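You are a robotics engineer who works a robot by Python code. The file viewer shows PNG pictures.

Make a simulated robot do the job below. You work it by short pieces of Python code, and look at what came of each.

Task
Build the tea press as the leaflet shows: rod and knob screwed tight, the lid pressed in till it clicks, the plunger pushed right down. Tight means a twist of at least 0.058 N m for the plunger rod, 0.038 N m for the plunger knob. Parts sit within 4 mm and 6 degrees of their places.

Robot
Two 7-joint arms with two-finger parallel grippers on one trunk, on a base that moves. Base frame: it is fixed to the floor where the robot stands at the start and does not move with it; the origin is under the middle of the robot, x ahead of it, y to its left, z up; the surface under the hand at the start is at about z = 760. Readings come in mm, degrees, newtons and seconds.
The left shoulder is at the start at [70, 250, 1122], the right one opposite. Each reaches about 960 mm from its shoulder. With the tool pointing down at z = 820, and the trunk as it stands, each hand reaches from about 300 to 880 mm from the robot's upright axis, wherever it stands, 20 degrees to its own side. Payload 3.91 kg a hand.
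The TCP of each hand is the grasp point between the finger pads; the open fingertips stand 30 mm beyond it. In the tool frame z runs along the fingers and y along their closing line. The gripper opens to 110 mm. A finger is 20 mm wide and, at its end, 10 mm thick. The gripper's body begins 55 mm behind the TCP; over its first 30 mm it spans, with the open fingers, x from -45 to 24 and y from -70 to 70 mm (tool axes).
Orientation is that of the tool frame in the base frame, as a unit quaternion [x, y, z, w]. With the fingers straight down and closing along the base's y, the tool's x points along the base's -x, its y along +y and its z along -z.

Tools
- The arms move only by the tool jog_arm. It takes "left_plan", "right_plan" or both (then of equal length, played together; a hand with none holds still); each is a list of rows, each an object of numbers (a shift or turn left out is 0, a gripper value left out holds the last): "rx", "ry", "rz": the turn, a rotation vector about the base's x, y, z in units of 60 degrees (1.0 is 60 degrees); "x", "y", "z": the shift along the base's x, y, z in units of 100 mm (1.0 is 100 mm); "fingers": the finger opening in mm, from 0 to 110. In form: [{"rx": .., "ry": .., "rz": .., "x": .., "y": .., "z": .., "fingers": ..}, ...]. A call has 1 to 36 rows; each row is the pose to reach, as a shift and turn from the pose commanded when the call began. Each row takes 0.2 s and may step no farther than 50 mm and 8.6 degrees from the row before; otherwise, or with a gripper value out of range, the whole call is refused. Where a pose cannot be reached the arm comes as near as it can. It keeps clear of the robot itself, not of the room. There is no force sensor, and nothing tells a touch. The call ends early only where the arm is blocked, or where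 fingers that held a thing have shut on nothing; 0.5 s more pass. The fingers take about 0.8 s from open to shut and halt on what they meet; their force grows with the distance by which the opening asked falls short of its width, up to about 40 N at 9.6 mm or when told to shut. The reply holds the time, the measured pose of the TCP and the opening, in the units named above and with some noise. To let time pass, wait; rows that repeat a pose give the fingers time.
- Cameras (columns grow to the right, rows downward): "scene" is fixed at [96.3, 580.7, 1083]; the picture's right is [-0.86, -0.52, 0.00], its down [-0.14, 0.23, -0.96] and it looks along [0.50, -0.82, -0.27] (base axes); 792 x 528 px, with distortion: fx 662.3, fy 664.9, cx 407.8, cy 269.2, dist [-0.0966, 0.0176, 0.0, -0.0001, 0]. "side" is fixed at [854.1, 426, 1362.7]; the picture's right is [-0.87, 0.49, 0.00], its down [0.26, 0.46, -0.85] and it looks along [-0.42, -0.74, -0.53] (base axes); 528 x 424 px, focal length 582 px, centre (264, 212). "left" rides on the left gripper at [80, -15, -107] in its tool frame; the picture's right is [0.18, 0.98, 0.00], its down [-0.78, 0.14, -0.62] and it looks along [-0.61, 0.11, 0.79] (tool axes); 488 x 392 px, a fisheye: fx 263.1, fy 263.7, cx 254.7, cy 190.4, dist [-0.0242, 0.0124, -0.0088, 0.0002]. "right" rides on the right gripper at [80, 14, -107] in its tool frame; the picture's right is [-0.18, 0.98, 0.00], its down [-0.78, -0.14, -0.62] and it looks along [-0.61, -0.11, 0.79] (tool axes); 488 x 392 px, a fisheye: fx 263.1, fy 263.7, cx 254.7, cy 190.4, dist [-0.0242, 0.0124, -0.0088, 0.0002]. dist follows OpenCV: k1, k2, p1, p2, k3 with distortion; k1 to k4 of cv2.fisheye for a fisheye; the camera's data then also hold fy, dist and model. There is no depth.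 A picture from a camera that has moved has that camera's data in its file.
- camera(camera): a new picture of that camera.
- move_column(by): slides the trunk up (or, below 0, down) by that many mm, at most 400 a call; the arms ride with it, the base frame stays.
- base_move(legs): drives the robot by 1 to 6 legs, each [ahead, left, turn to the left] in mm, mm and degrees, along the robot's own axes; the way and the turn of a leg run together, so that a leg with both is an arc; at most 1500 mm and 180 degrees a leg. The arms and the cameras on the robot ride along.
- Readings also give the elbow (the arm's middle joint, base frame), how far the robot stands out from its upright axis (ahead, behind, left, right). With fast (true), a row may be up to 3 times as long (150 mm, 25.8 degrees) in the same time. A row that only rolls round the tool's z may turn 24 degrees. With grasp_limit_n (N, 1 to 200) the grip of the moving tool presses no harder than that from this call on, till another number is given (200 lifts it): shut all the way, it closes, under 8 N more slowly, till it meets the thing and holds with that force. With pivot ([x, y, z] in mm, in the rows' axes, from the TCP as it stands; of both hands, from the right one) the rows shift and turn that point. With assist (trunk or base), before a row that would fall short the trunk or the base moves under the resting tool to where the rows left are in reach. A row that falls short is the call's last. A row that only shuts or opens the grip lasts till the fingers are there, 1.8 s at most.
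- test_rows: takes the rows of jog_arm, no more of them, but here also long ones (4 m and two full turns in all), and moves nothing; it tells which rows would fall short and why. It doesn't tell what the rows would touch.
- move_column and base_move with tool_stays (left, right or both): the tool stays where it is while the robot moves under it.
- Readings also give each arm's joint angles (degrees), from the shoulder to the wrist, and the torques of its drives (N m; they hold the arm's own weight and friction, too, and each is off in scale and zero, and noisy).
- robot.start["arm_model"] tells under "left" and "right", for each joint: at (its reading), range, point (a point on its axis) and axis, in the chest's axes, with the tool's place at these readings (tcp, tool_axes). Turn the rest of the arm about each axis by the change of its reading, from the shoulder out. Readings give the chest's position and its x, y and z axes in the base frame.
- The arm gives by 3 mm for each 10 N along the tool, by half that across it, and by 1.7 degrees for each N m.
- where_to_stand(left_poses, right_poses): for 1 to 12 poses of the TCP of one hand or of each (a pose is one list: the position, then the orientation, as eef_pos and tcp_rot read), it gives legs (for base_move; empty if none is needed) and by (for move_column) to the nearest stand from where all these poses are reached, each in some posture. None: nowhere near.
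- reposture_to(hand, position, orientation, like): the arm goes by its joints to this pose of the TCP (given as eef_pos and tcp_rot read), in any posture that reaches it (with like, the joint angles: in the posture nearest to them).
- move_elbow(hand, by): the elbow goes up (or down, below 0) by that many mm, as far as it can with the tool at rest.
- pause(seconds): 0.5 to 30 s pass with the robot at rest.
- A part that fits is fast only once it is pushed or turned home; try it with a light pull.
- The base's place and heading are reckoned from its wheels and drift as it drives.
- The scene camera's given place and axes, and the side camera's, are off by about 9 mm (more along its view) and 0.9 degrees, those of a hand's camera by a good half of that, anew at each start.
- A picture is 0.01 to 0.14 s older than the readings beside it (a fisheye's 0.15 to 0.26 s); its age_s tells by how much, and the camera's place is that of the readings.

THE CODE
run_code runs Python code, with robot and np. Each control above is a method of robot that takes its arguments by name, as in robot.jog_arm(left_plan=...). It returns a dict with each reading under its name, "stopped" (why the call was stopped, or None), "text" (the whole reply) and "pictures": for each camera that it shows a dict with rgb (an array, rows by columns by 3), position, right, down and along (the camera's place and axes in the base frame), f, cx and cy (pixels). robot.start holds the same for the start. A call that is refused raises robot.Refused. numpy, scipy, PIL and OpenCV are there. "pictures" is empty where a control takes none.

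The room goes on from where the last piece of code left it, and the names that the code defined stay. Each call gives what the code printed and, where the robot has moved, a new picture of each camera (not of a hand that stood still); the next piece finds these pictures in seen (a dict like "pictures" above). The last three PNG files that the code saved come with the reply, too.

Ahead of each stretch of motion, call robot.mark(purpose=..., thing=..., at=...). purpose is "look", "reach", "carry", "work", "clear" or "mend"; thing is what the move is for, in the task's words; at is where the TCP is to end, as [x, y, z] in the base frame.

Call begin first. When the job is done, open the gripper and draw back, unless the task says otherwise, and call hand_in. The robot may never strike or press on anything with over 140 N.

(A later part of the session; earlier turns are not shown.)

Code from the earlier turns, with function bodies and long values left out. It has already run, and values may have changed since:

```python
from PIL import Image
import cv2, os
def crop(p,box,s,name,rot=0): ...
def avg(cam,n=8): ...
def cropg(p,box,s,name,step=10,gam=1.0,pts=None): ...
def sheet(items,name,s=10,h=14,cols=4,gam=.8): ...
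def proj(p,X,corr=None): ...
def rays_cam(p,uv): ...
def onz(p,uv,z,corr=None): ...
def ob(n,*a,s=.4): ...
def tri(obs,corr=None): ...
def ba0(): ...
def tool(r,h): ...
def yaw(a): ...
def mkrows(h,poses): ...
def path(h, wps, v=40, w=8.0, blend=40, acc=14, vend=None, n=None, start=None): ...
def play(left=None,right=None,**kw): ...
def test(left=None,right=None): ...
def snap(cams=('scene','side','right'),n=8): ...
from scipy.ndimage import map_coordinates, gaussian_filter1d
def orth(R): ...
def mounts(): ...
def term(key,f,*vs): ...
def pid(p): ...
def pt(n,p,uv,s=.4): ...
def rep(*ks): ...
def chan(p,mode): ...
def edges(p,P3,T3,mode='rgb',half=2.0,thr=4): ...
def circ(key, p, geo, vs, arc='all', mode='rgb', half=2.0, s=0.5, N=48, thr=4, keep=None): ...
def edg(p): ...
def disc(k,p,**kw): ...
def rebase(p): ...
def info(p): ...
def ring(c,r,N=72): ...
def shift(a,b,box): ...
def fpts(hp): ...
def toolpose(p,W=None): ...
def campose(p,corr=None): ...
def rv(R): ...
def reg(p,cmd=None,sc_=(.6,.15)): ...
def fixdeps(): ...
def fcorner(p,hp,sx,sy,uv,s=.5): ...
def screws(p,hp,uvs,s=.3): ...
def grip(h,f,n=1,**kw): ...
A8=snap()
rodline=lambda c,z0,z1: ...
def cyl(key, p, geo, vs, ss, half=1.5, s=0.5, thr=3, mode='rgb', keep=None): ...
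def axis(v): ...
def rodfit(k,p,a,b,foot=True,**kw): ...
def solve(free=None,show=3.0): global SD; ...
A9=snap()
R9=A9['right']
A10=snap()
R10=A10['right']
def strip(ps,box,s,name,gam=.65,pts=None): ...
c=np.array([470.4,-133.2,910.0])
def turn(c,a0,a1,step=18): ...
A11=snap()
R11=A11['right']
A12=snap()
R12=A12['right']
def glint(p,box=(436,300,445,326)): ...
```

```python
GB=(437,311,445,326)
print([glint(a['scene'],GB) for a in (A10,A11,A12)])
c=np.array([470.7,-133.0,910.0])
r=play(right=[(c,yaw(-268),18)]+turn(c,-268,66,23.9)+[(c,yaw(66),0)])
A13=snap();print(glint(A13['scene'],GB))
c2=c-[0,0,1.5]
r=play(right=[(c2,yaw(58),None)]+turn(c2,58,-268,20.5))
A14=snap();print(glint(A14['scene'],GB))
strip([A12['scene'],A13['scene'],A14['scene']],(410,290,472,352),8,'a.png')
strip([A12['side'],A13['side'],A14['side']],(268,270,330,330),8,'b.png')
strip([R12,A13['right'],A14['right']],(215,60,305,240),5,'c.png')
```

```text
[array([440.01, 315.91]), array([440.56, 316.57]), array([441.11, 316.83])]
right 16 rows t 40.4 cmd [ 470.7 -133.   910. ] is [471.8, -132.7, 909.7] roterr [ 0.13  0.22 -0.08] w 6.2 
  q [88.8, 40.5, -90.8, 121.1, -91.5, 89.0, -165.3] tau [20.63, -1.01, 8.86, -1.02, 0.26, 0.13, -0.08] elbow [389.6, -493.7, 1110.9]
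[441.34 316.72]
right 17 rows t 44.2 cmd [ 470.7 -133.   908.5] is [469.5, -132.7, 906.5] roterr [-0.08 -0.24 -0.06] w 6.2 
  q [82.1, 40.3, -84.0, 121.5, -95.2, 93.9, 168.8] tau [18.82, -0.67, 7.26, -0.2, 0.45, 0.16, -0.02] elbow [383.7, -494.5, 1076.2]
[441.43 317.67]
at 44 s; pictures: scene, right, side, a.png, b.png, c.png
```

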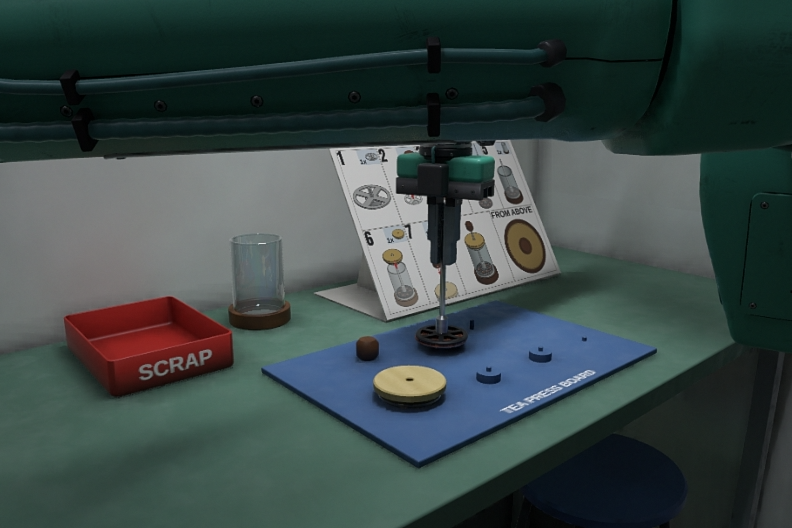

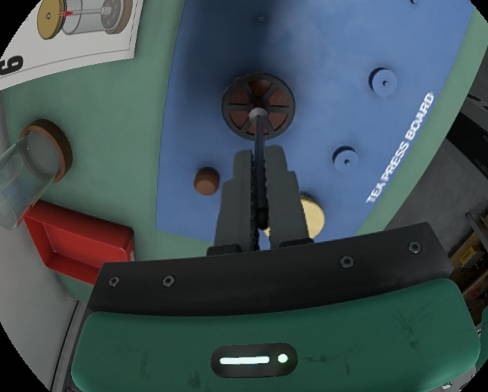

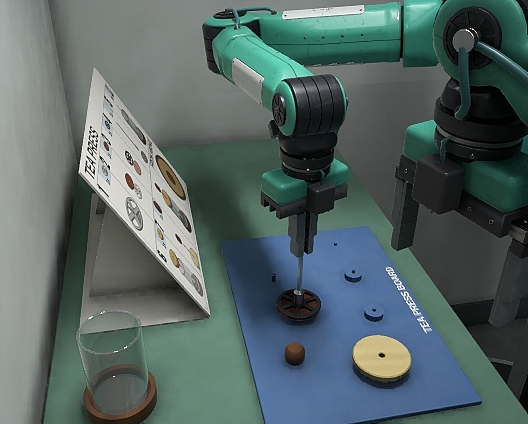

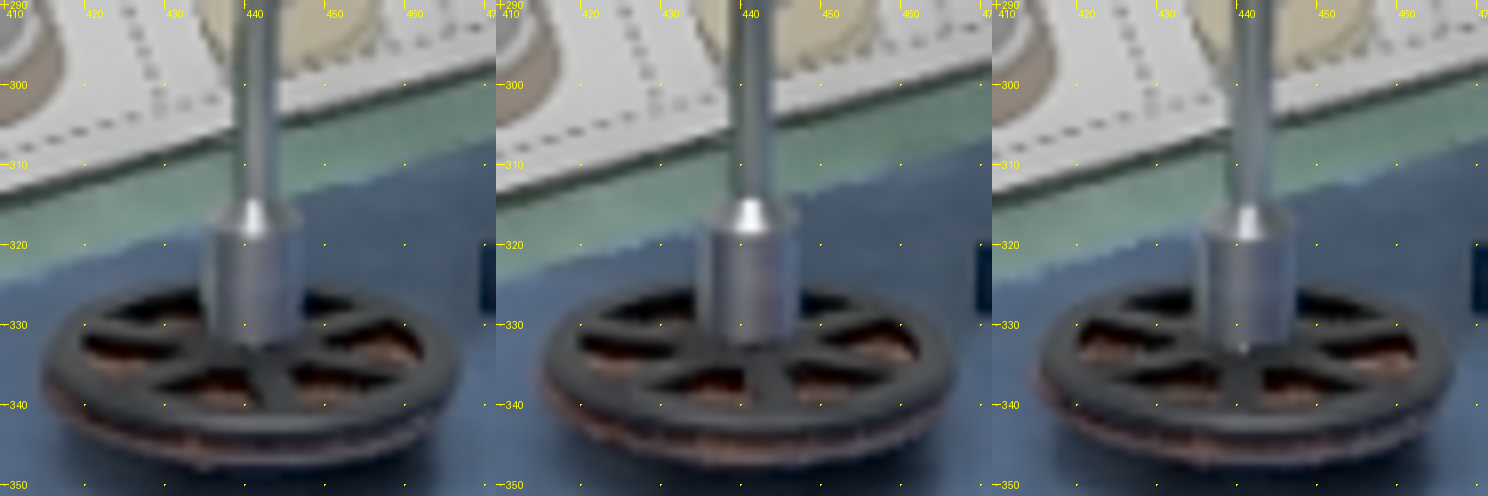

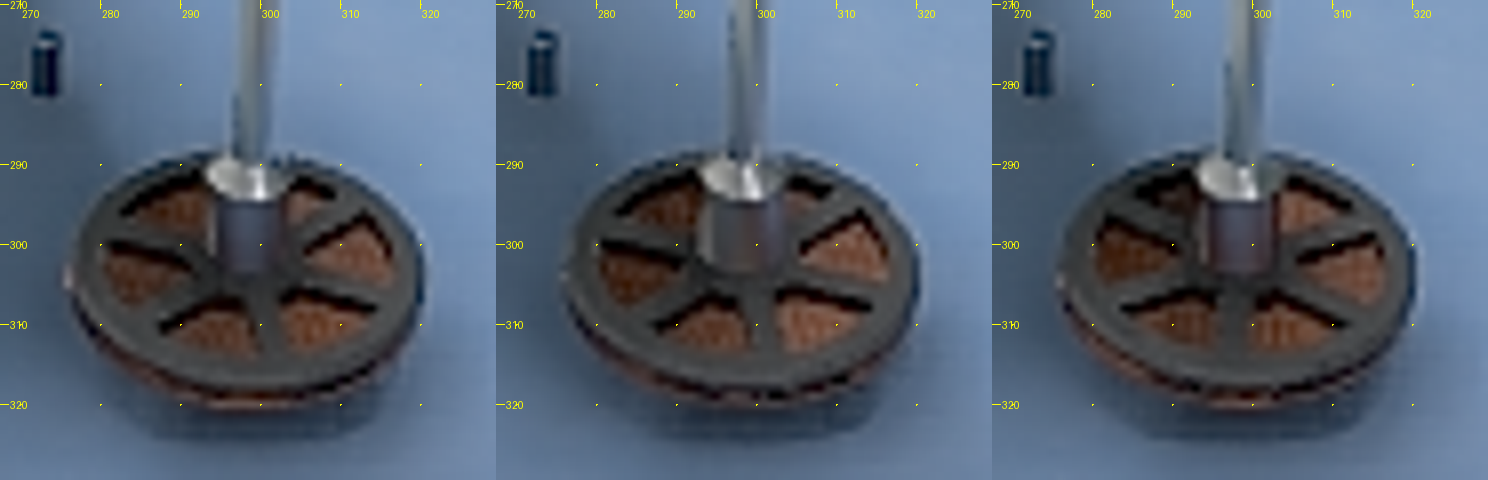

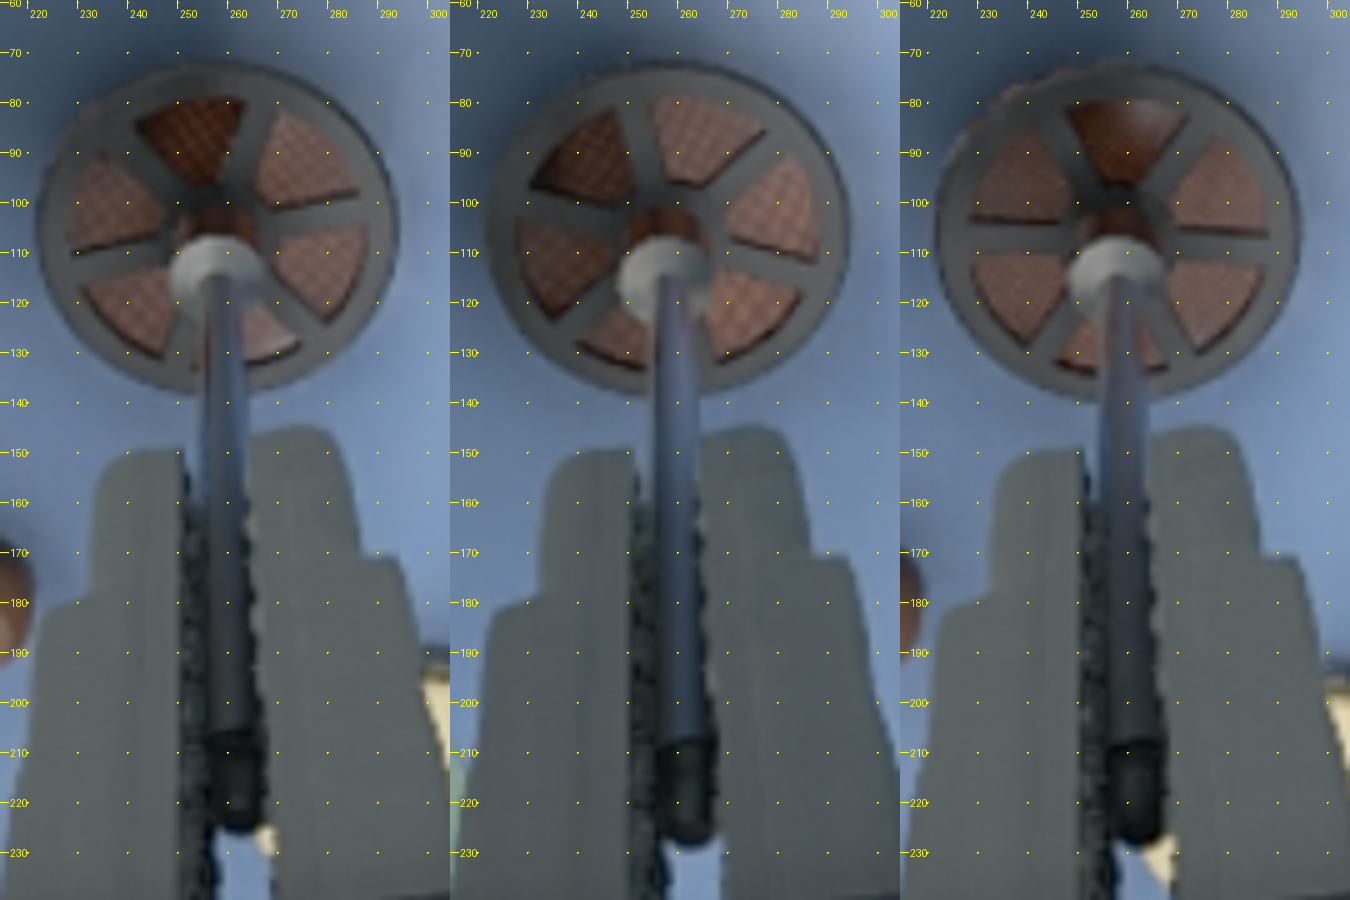

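```python
r_=robot.test_rows(right_plan=[{'z':0.0}]);print(r_.keys())
def rect(p,c,z,half=40,res=.2):
    g=np.arange(-half,half,res);yy,xx=np.meshgrid(g,g)
    P=np.c_[c[0]-xx.ravel(),c[1]-yy.ravel(),np.full(xx.size,z)];uv=proj(p,P).reshape(len(g),len(g),2).astype(np.float32)
    return cv2.remap(p['f32'],uv[...,0],uv[...,1],cv2.INTER_CUBIC)
def savecat(ims,name,gam=.65,cols=None):
    cols=cols or len(ims); ims=list(ims)+[ims[0]*0]*(-len(ims)%cols)
    a=np.vstack([np.hstack(ims[i:i+cols]) for i in range(0,len(ims),cols)]);Image.fromarray(np.clip(255*(np.clip(a,0,255)/255)**gam,0,255).astype(np.uint8)).save(name)
R13,R14=A13['right'],A14['right'];reg(R13,(c,yaw(66)),(1.5,.15));reg(R14,sc_=(1.5,.15))
solve([p['key'] for p in (R10,R11,R12,R13,R14)])
savecat([rect(p,(470,-131.7),784,res=.17) for p in (R9,R10,R11,R12,R13,R14)],'a.png',cols=3)
q=avg('scene',24);q['name']='scene'
strip([A8['scene'],A10['scene'],A12['scene'],q],(428,310,454,345),14,'b.png',gam=.55)
```

```text
dict_keys(['stopped', 'text', 'every row is in reach', 'pictures'])
cost 13.4 n 60 its 4
at 44 s; pictures: scene, side, a.png, b.png
```

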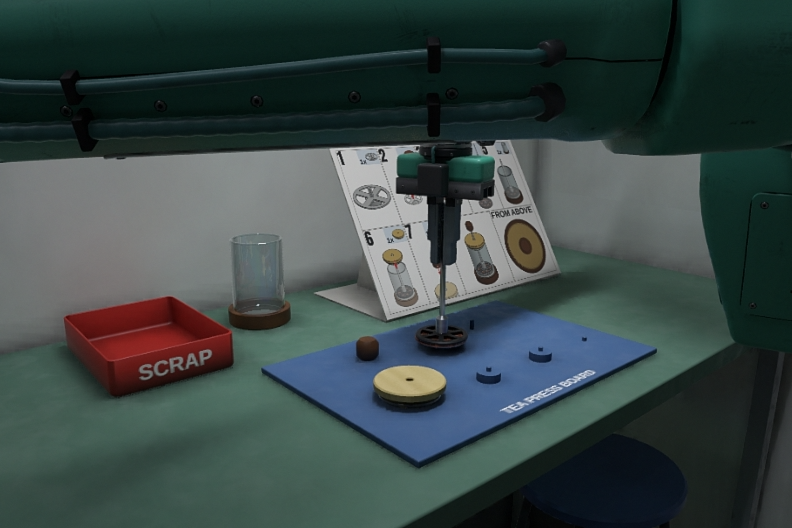

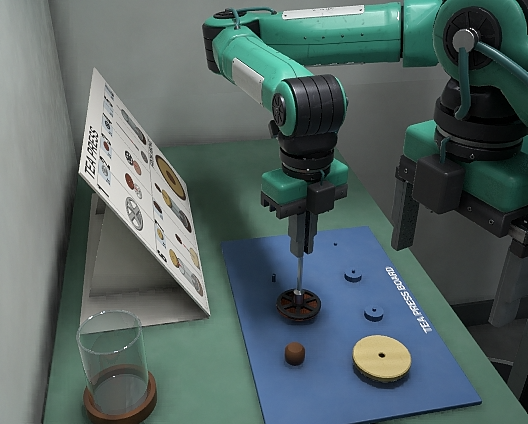

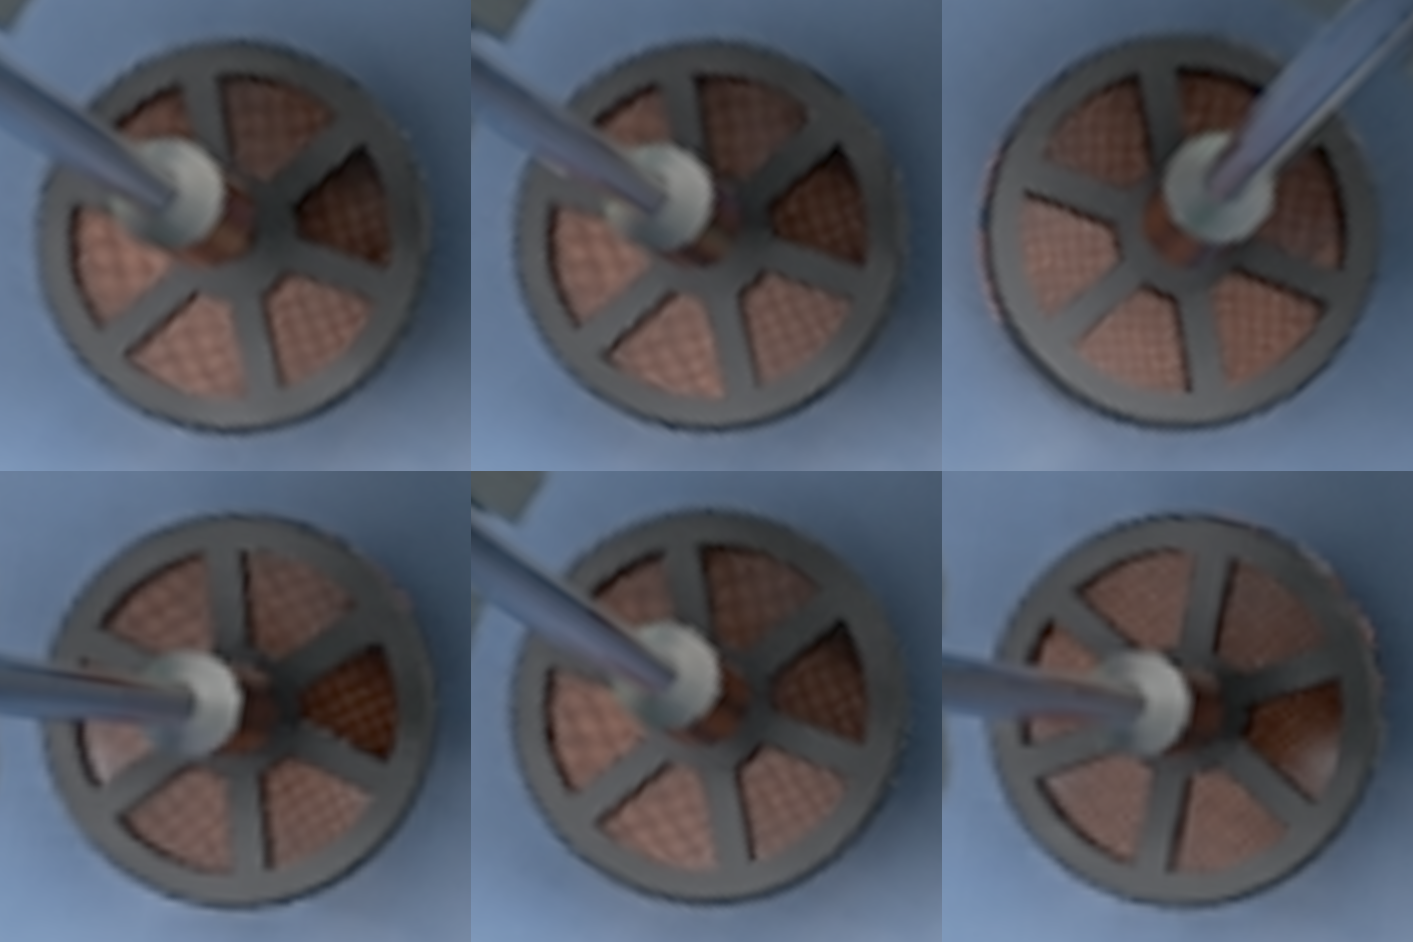

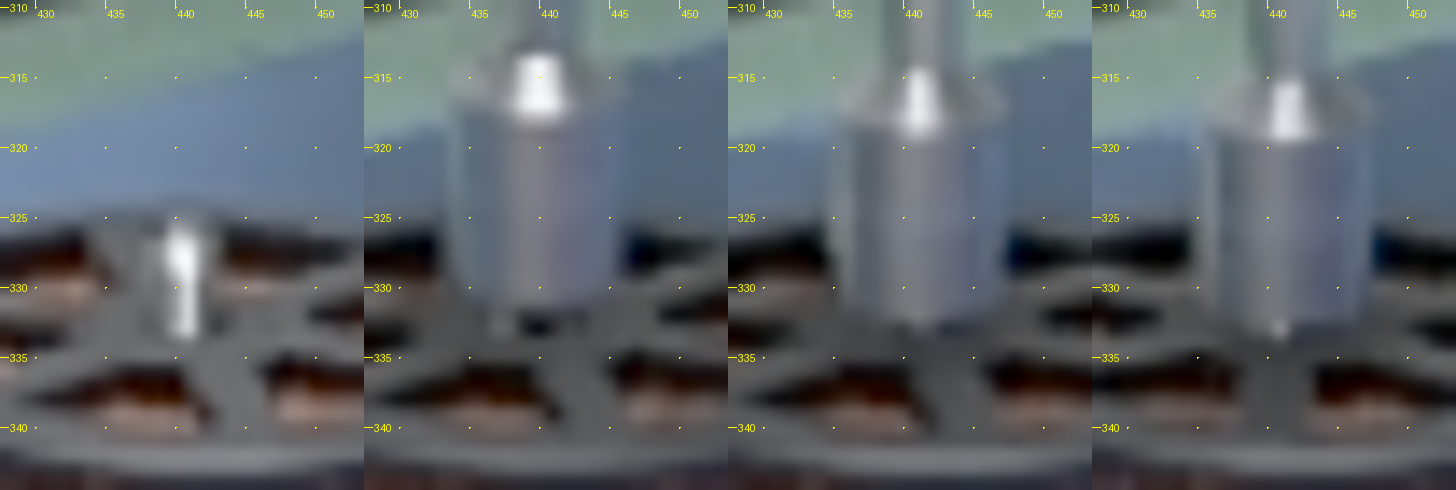

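```python
def spoke(p,c=(470,-131.7),z=785.8):
    th=np.radians(np.arange(0,360,1.));acc=0
    for r_ in (17,19,21,23):
        uv=proj(p,np.c_[c[0]+r_*np.cos(th),c[1]+r_*np.sin(th),np.full(360,z)]);a=p['f32']
        s=map_coordinates((a[...,0]-a[...,2])/(a.sum(2)+15),[uv[:,1],uv[:,0]],order=1);acc=acc+(-s*np.exp(6j*th)).sum()
    return round(np.degrees(np.angle(acc))/6,1)
print([spoke(a['side']) for a in (A8,A9,A10,A11,A12,A13,A14)])
c=np.array([470.9,-132.9,908.5])
r=play(right=[(c,yaw(-268),18)]+turn(c,-268,66,23.9)+[(c,yaw(66),0)])
A15=snap();print(glint(A15['scene'],GB),spoke(A15['side']))
c2=c-[0,0,4.5]
r=play(right=[(c2,yaw(64),None)]+turn(c2,64,-84,19))
A16=snap();print(glint(A16['scene'],GB),spoke(A16['side']))
strip([A14['scene'],A15['scene'],A16['scene']],(410,290,472,352),8,'a.png')
strip([A14['side'],A15['side'],A16['side']],(268,270,330,330),8,'b.png')
strip([R14,A15['right'],A16['right']],(215,60,305,240),5,'c.png')
```

```text
[np.float64(12.0), np.float64(11.9), np.float64(11.1), np.float64(12.5), np.float64(8.7), np.float64(10.3), np.float64(-5.0)]
right 16 rows t 49.1 cmd [ 470.9 -132.9  908.5] is [469.7, -132.6, 906.1] roterr [ 0.13  0.22 -0.08] w 6.2 
  q [87.2, 40.6, -89.9, 121.3, -92.7, 89.5, -165.1] tau [20.34, -1.43, 8.54, -0.56, 0.24, 0.18, -0.1] elbow [387.3, -497.1, 1100.8]
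[442.04 317.88] -4.0
right 9 rows t 51.3 cmd [ 470.9 -132.9  904. ] is [470.6, -133.7, 907.6] roterr [0.08 0.09 0.16] w 6.2 
  q [85.0, 40.4, -87.5, 120.9, -93.7, 91.3, -15.8] tau [16.89, -1.29, 5.29, -0.7, -0.48, -0.64, -0.08] elbow [385.2, -493.4, 1093.7]
[441.58 318.13] -4.4
at 51 s; pictures: scene, right, side, a.png, b.png, c.png
```

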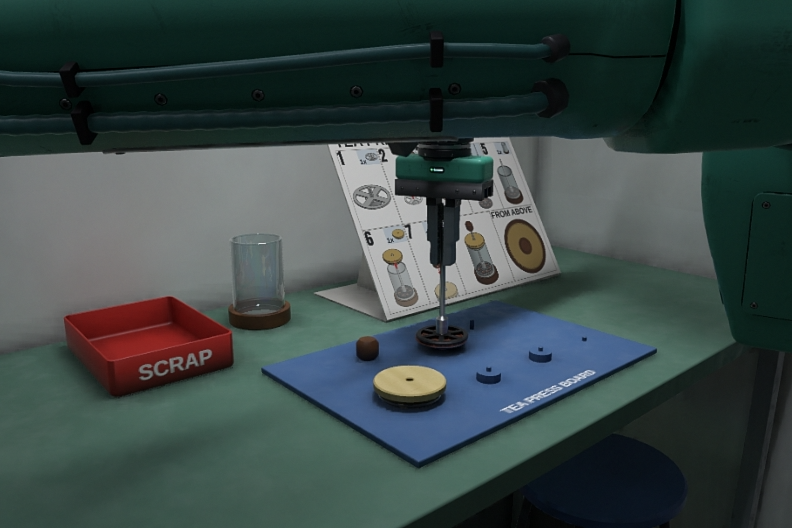

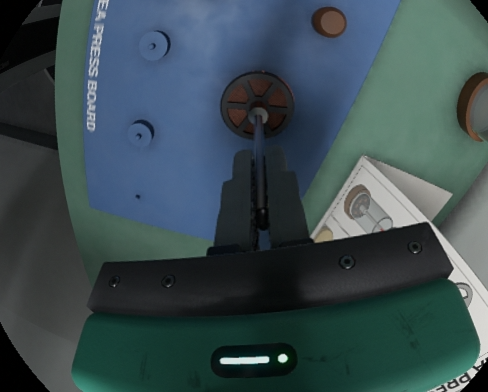

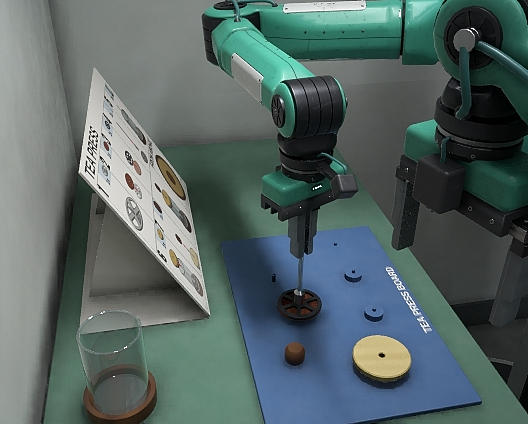

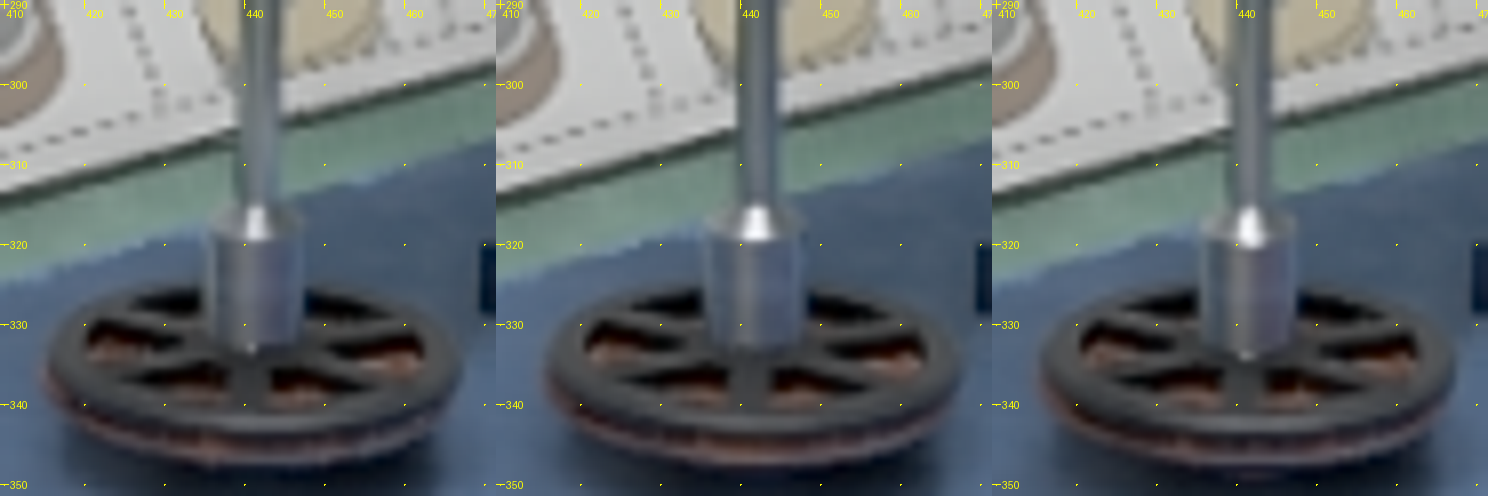

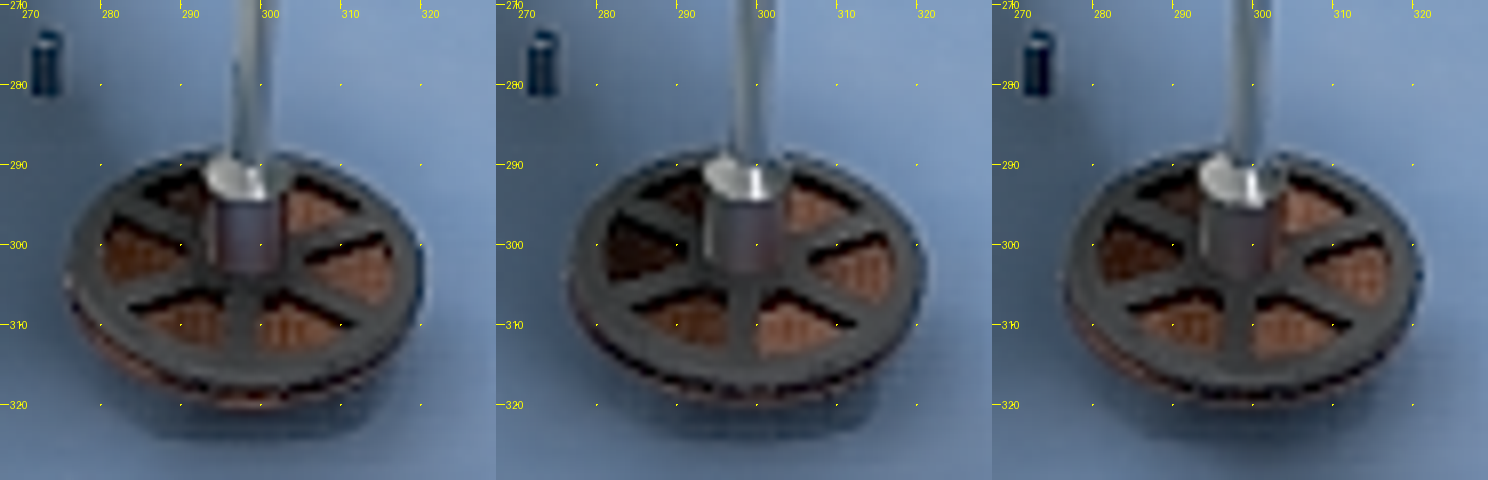

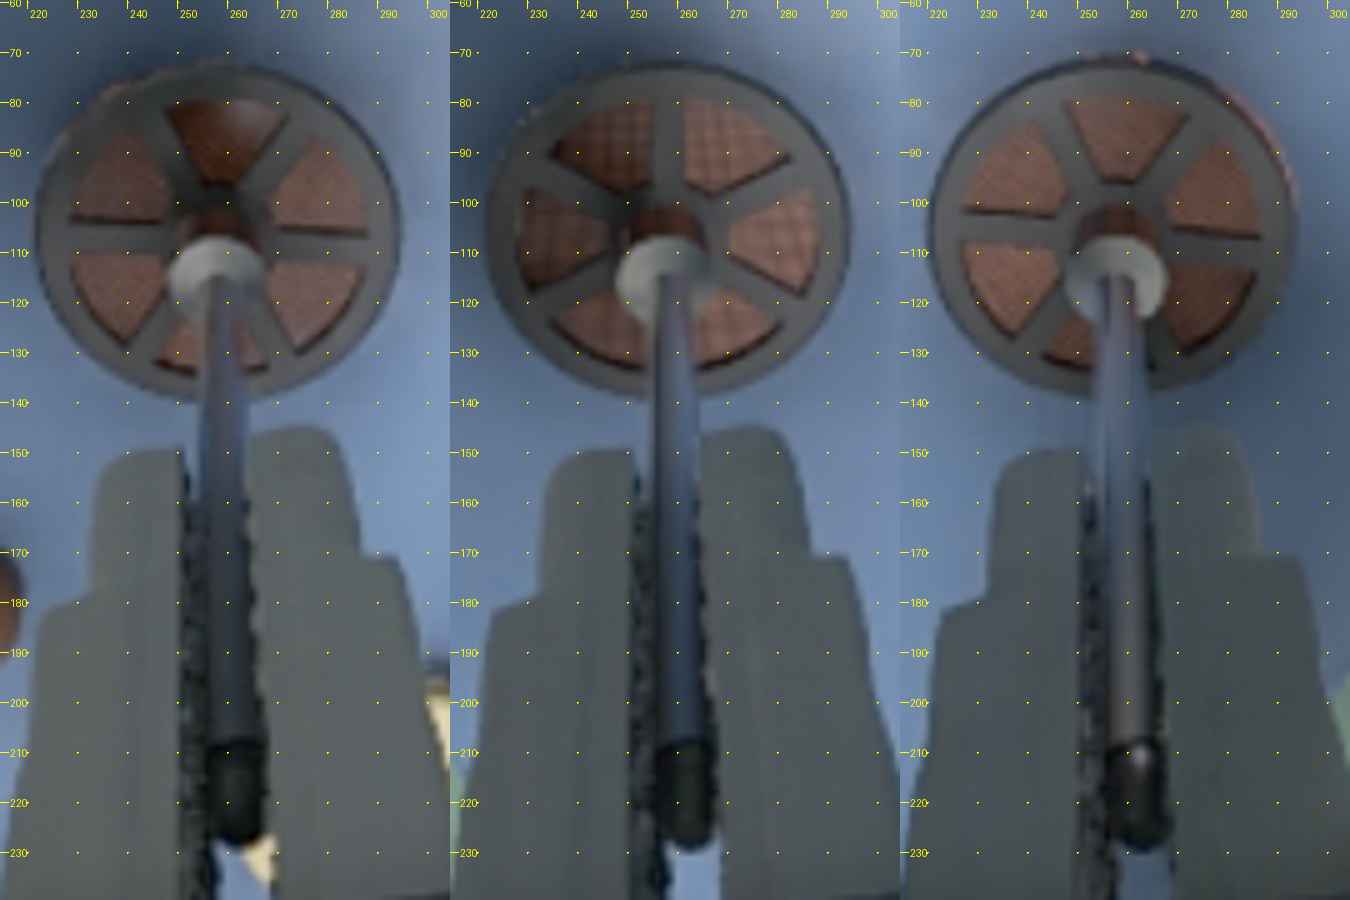

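```python
c2=c2+[.4,0,-.5]
r=play(right=[(c2,yaw(-92),None)]+turn(c2,-92,-268,18))
A17=snap();print(glint(A17['scene'],GB),spoke(A17['side']))
def show3(*As):
    strip([a['scene'] for a in As],(410,290,472,352),8,'a.png');strip([a['side'] for a in As],(268,270,330,330),8,'b.png');strip([a['right'] for a in As],(215,60,305,245),5,'c.png')
show3(A14,A16,A17)
```

```text
right 11 rows t 53.9 cmd [ 471.3 -132.9  903.5] is [471.4, -131.8, 906.0] roterr [-0.33  0.32  0.27] w 6.2 
  q [81.0, 40.0, -83.0, 120.9, -95.3, 94.9, 168.1] tau [16.55, 0.2, 4.74, -0.42, -0.46, -0.55, -0.02] elbow [388.1, -492.1, 1070.2]
[441.34 318.55] -5.9
at 54 s; pictures: scene, right, side, a.png, b.png, c.png
```

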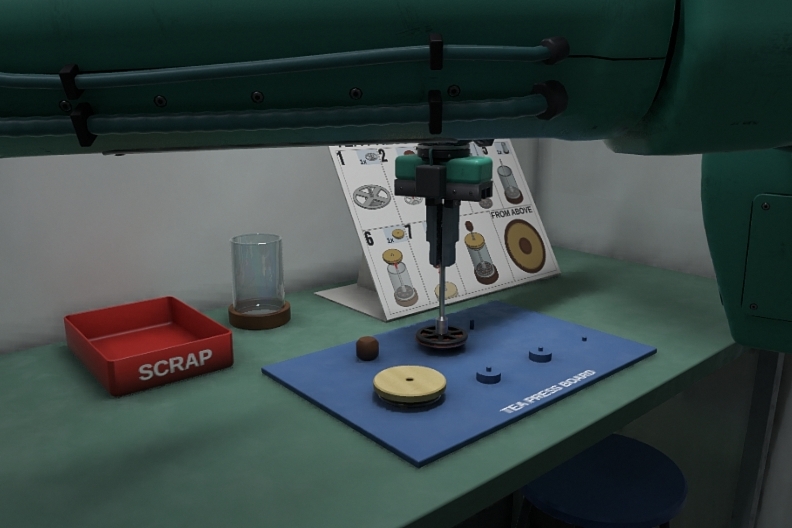

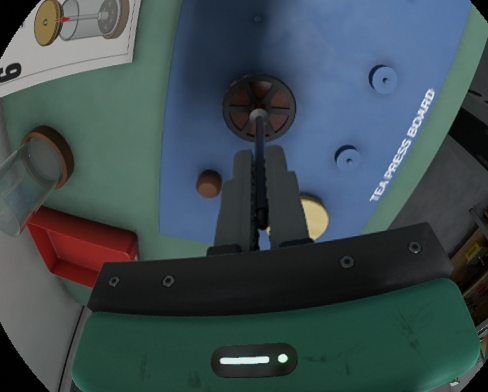

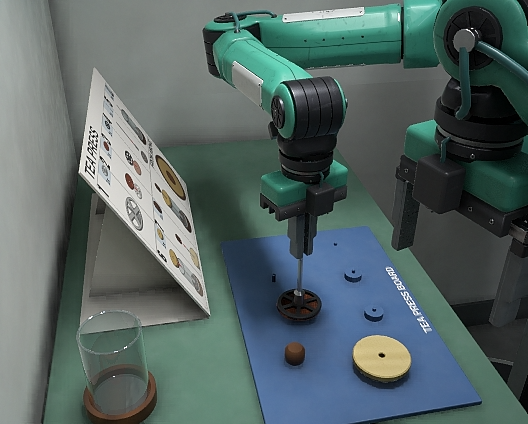

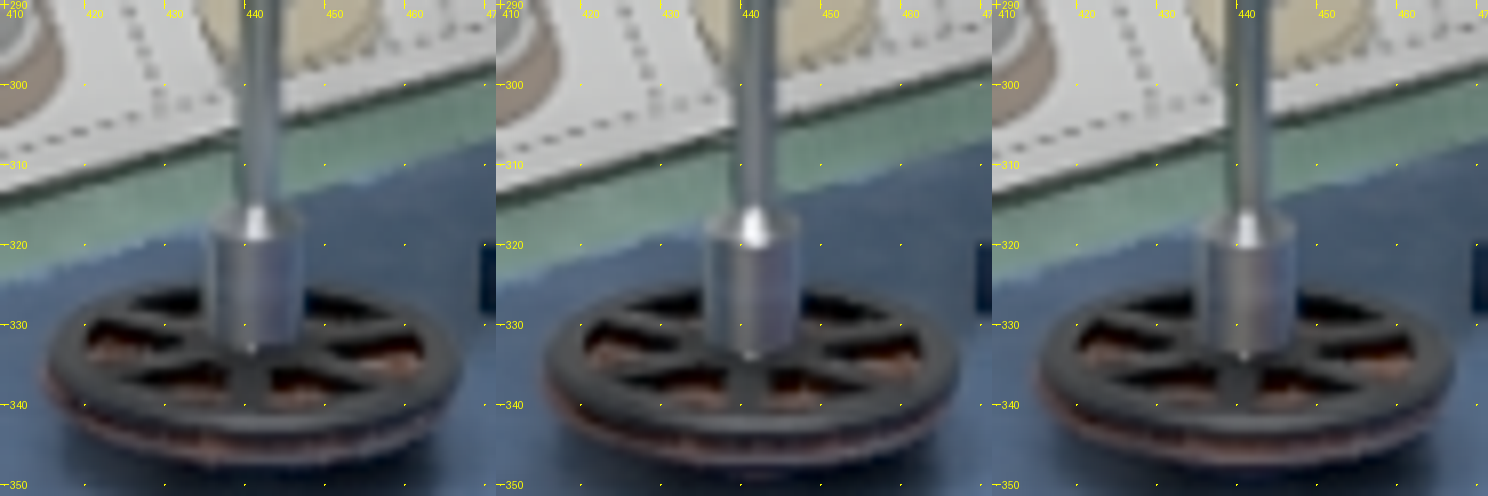

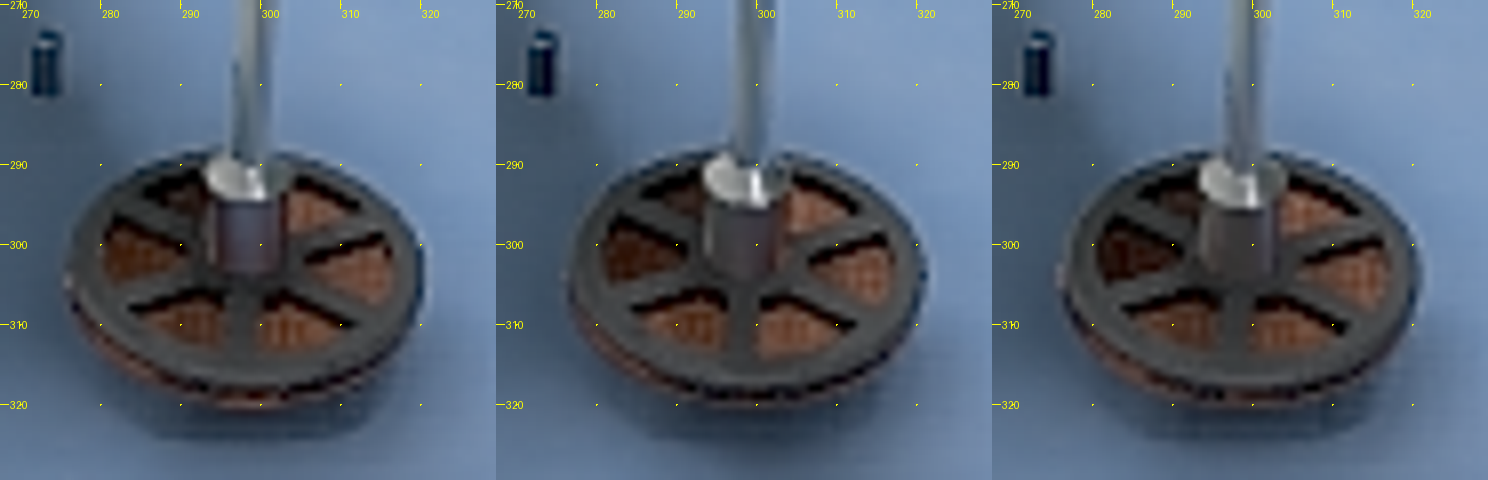

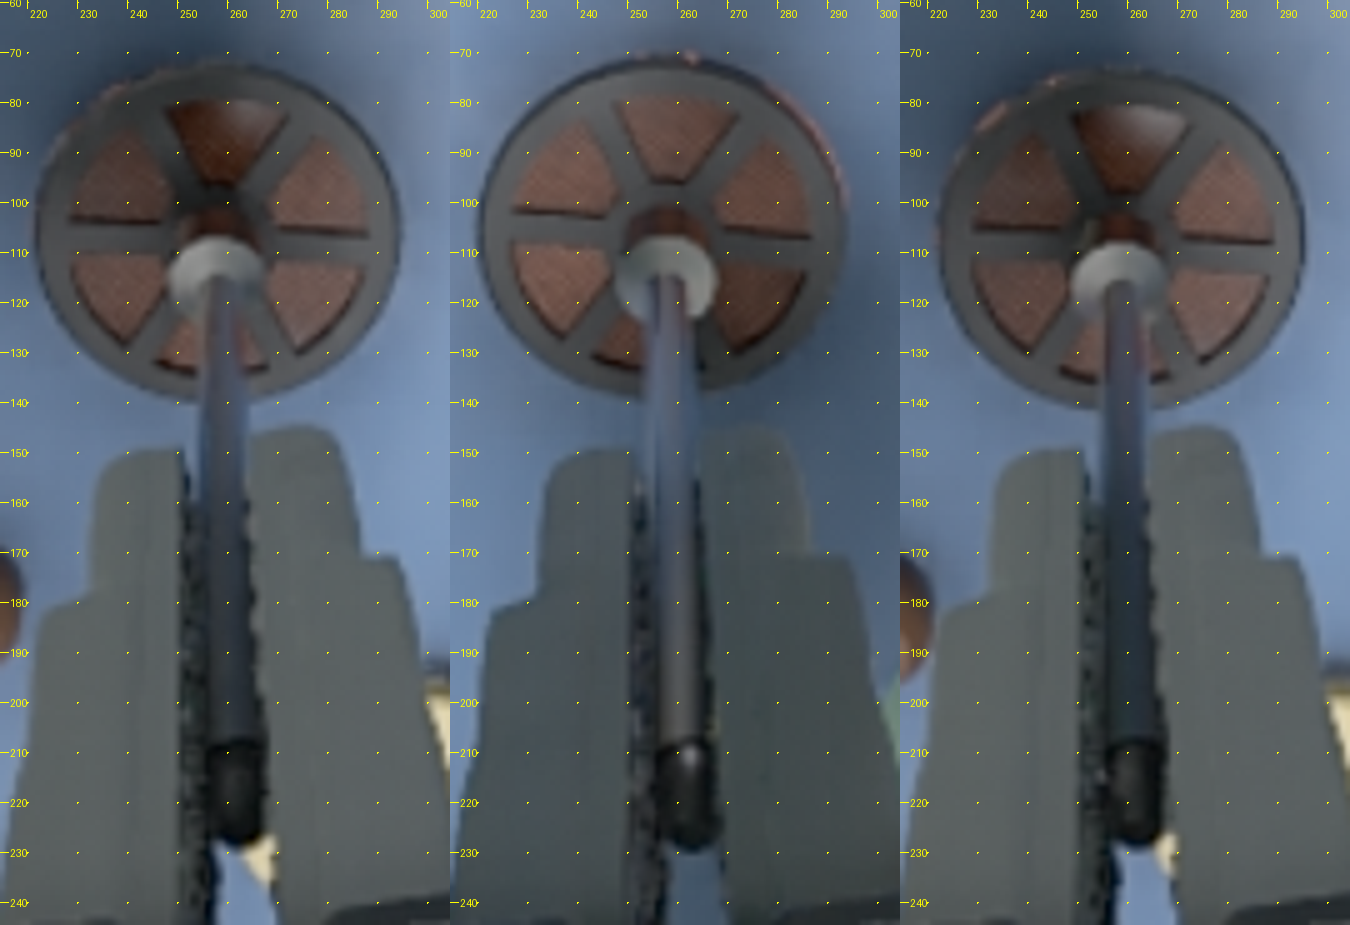

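```python
c=np.array([471.2,-132.7,904.5])
r=play(right=[(c,yaw(-268),18)]+turn(c,-268,66,23.9)+[(c,yaw(66),0)])
A18=snap();print(glint(A18['scene'],GB),spoke(A18['side']))
c2=c-[0,0,4.5]
r=play(right=[(c2,yaw(64),None)]+turn(c2,64,-24,15))
A19=snap();print(glint(A19['scene'],GB),spoke(A19['side']))
show3(A17,A18,A19)
```

```text
right 16 rows t 58.5 cmd [ 471.2 -132.7  904.5] is [471.5, -132.8, 902.9] roterr [ 0.    0.   -0.24] w 5.8 
  q [86.6, 40.4, -90.4, 121.1, -93.7, 89.2, -165.1] tau [20.69, -0.28, 8.6, -0.61, 0.19, -0.14, -0.06] elbow [386.6, -492.8, 1103.8]
[440.89 318.33] -6.6
right 7 rows t 60.3 cmd [ 471.2 -132.7  900. ] is [469.8, -132.6, 903.3] roterr [-0.11  0.02  0.21] w 6.0 
  q [86.2, 40.2, -88.8, 121.0, -93.3, 90.6, -75.5] tau [17.1, -1.71, 4.73, -0.56, 0.23, -0.11, -0.02] elbow [388.5, -491.1, 1093.0]
[440.54 318.75] -6.5
at 60 s; pictures: scene, right, side, a.png, b.png, c.png
```

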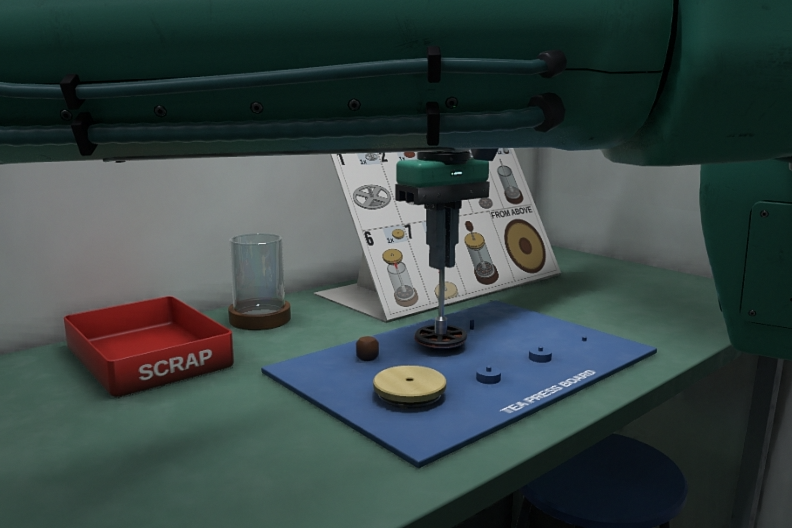

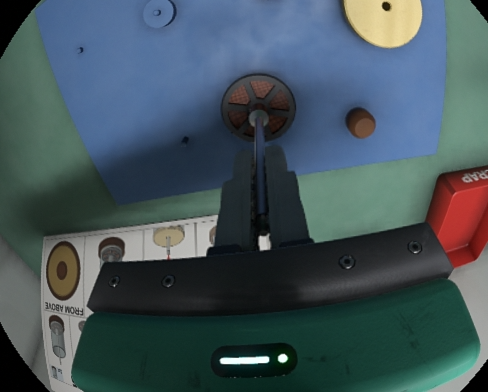

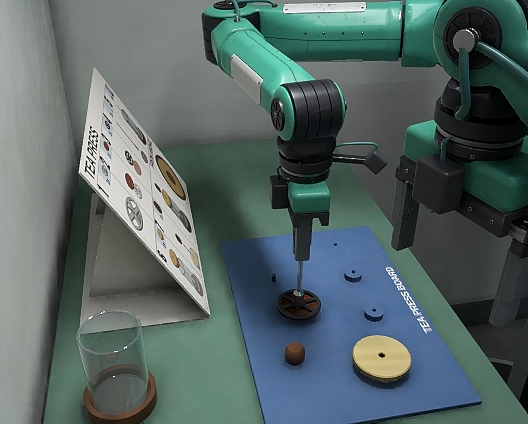

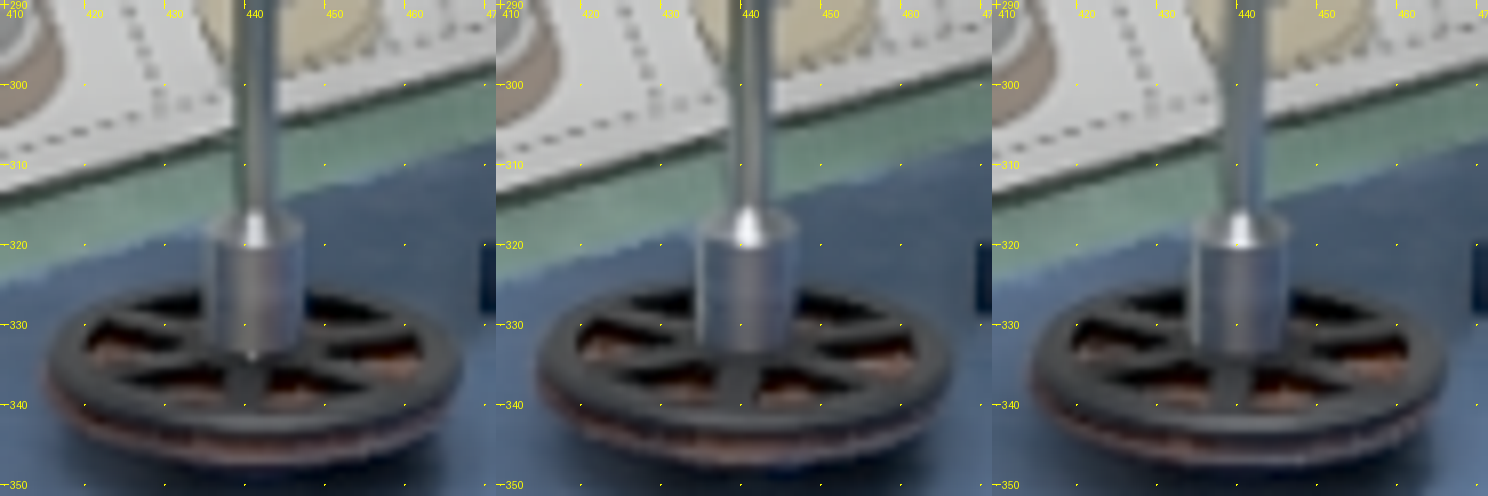

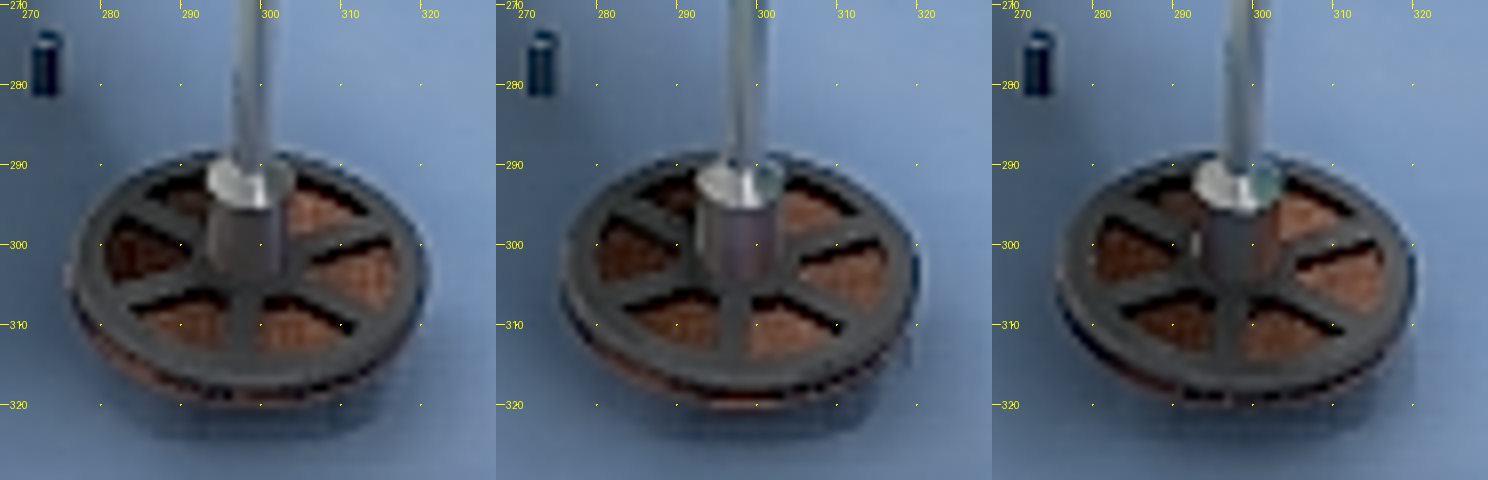

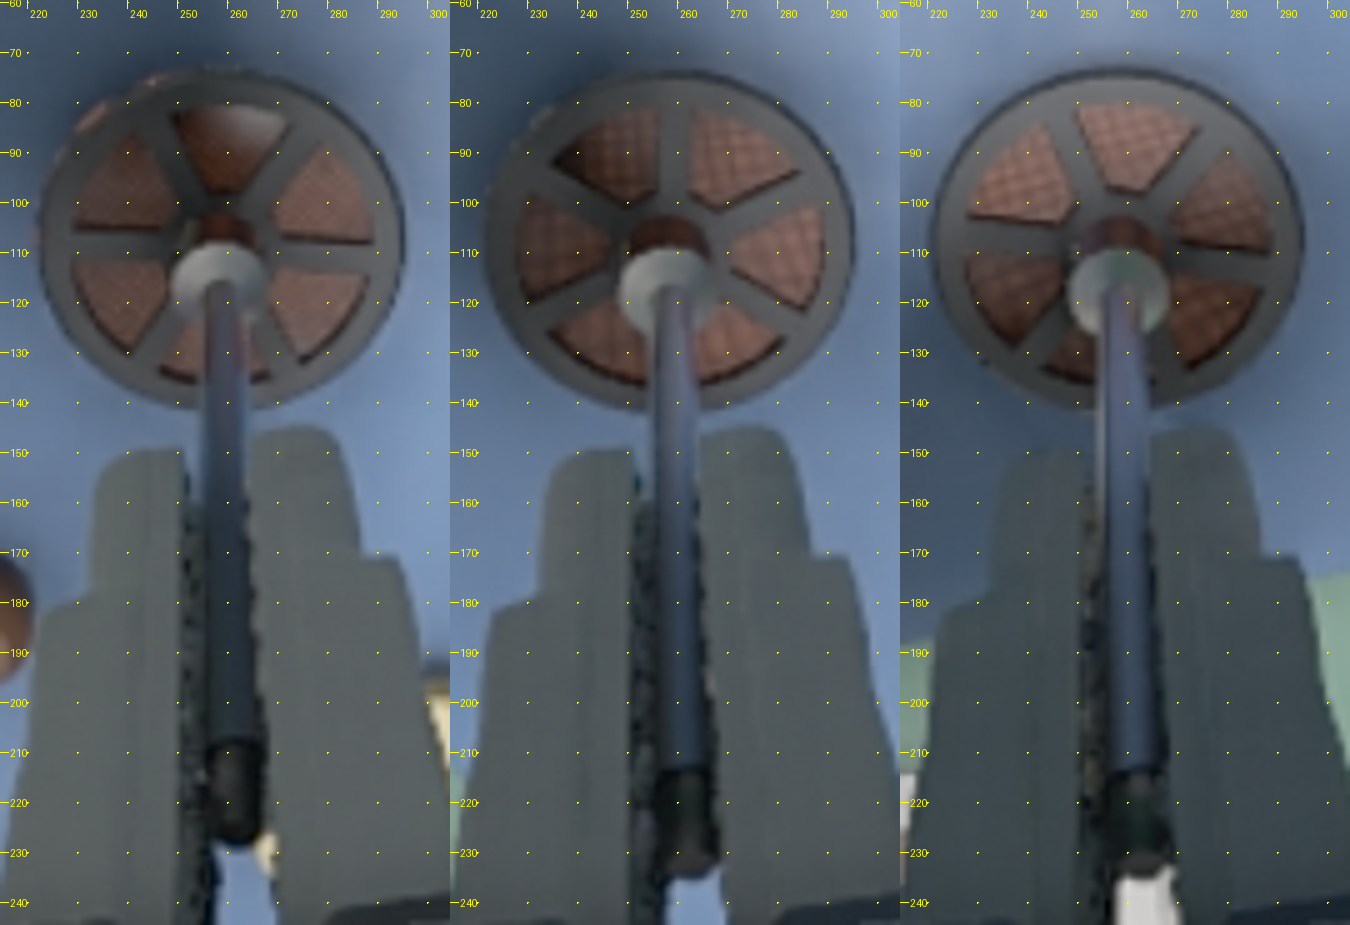

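```python
r=play(right=turn(c2,-24,-119,16))
A20=snap();print(glint(A20['scene'],GB),spoke(A20['side']))
show3(A18,A19,A20)
```

```text
right 6 rows t 61.9 cmd [ 471.2 -132.7  900. ] is [469.6, -133.0, 903.0] roterr [ 0.06 -0.1   0.08] w 6.0 
  q [83.6, 40.3, -86.0, 121.1, -94.5, 92.3, 19.4] tau [16.56, -0.18, 5.01, -0.33, 0.16, 0.0, -0.04] elbow [387.9, -496.1, 1079.4]
[440.54 318.68] -7.5
at 62 s; pictures: scene, right, side, a.png, b.png, c.png
```

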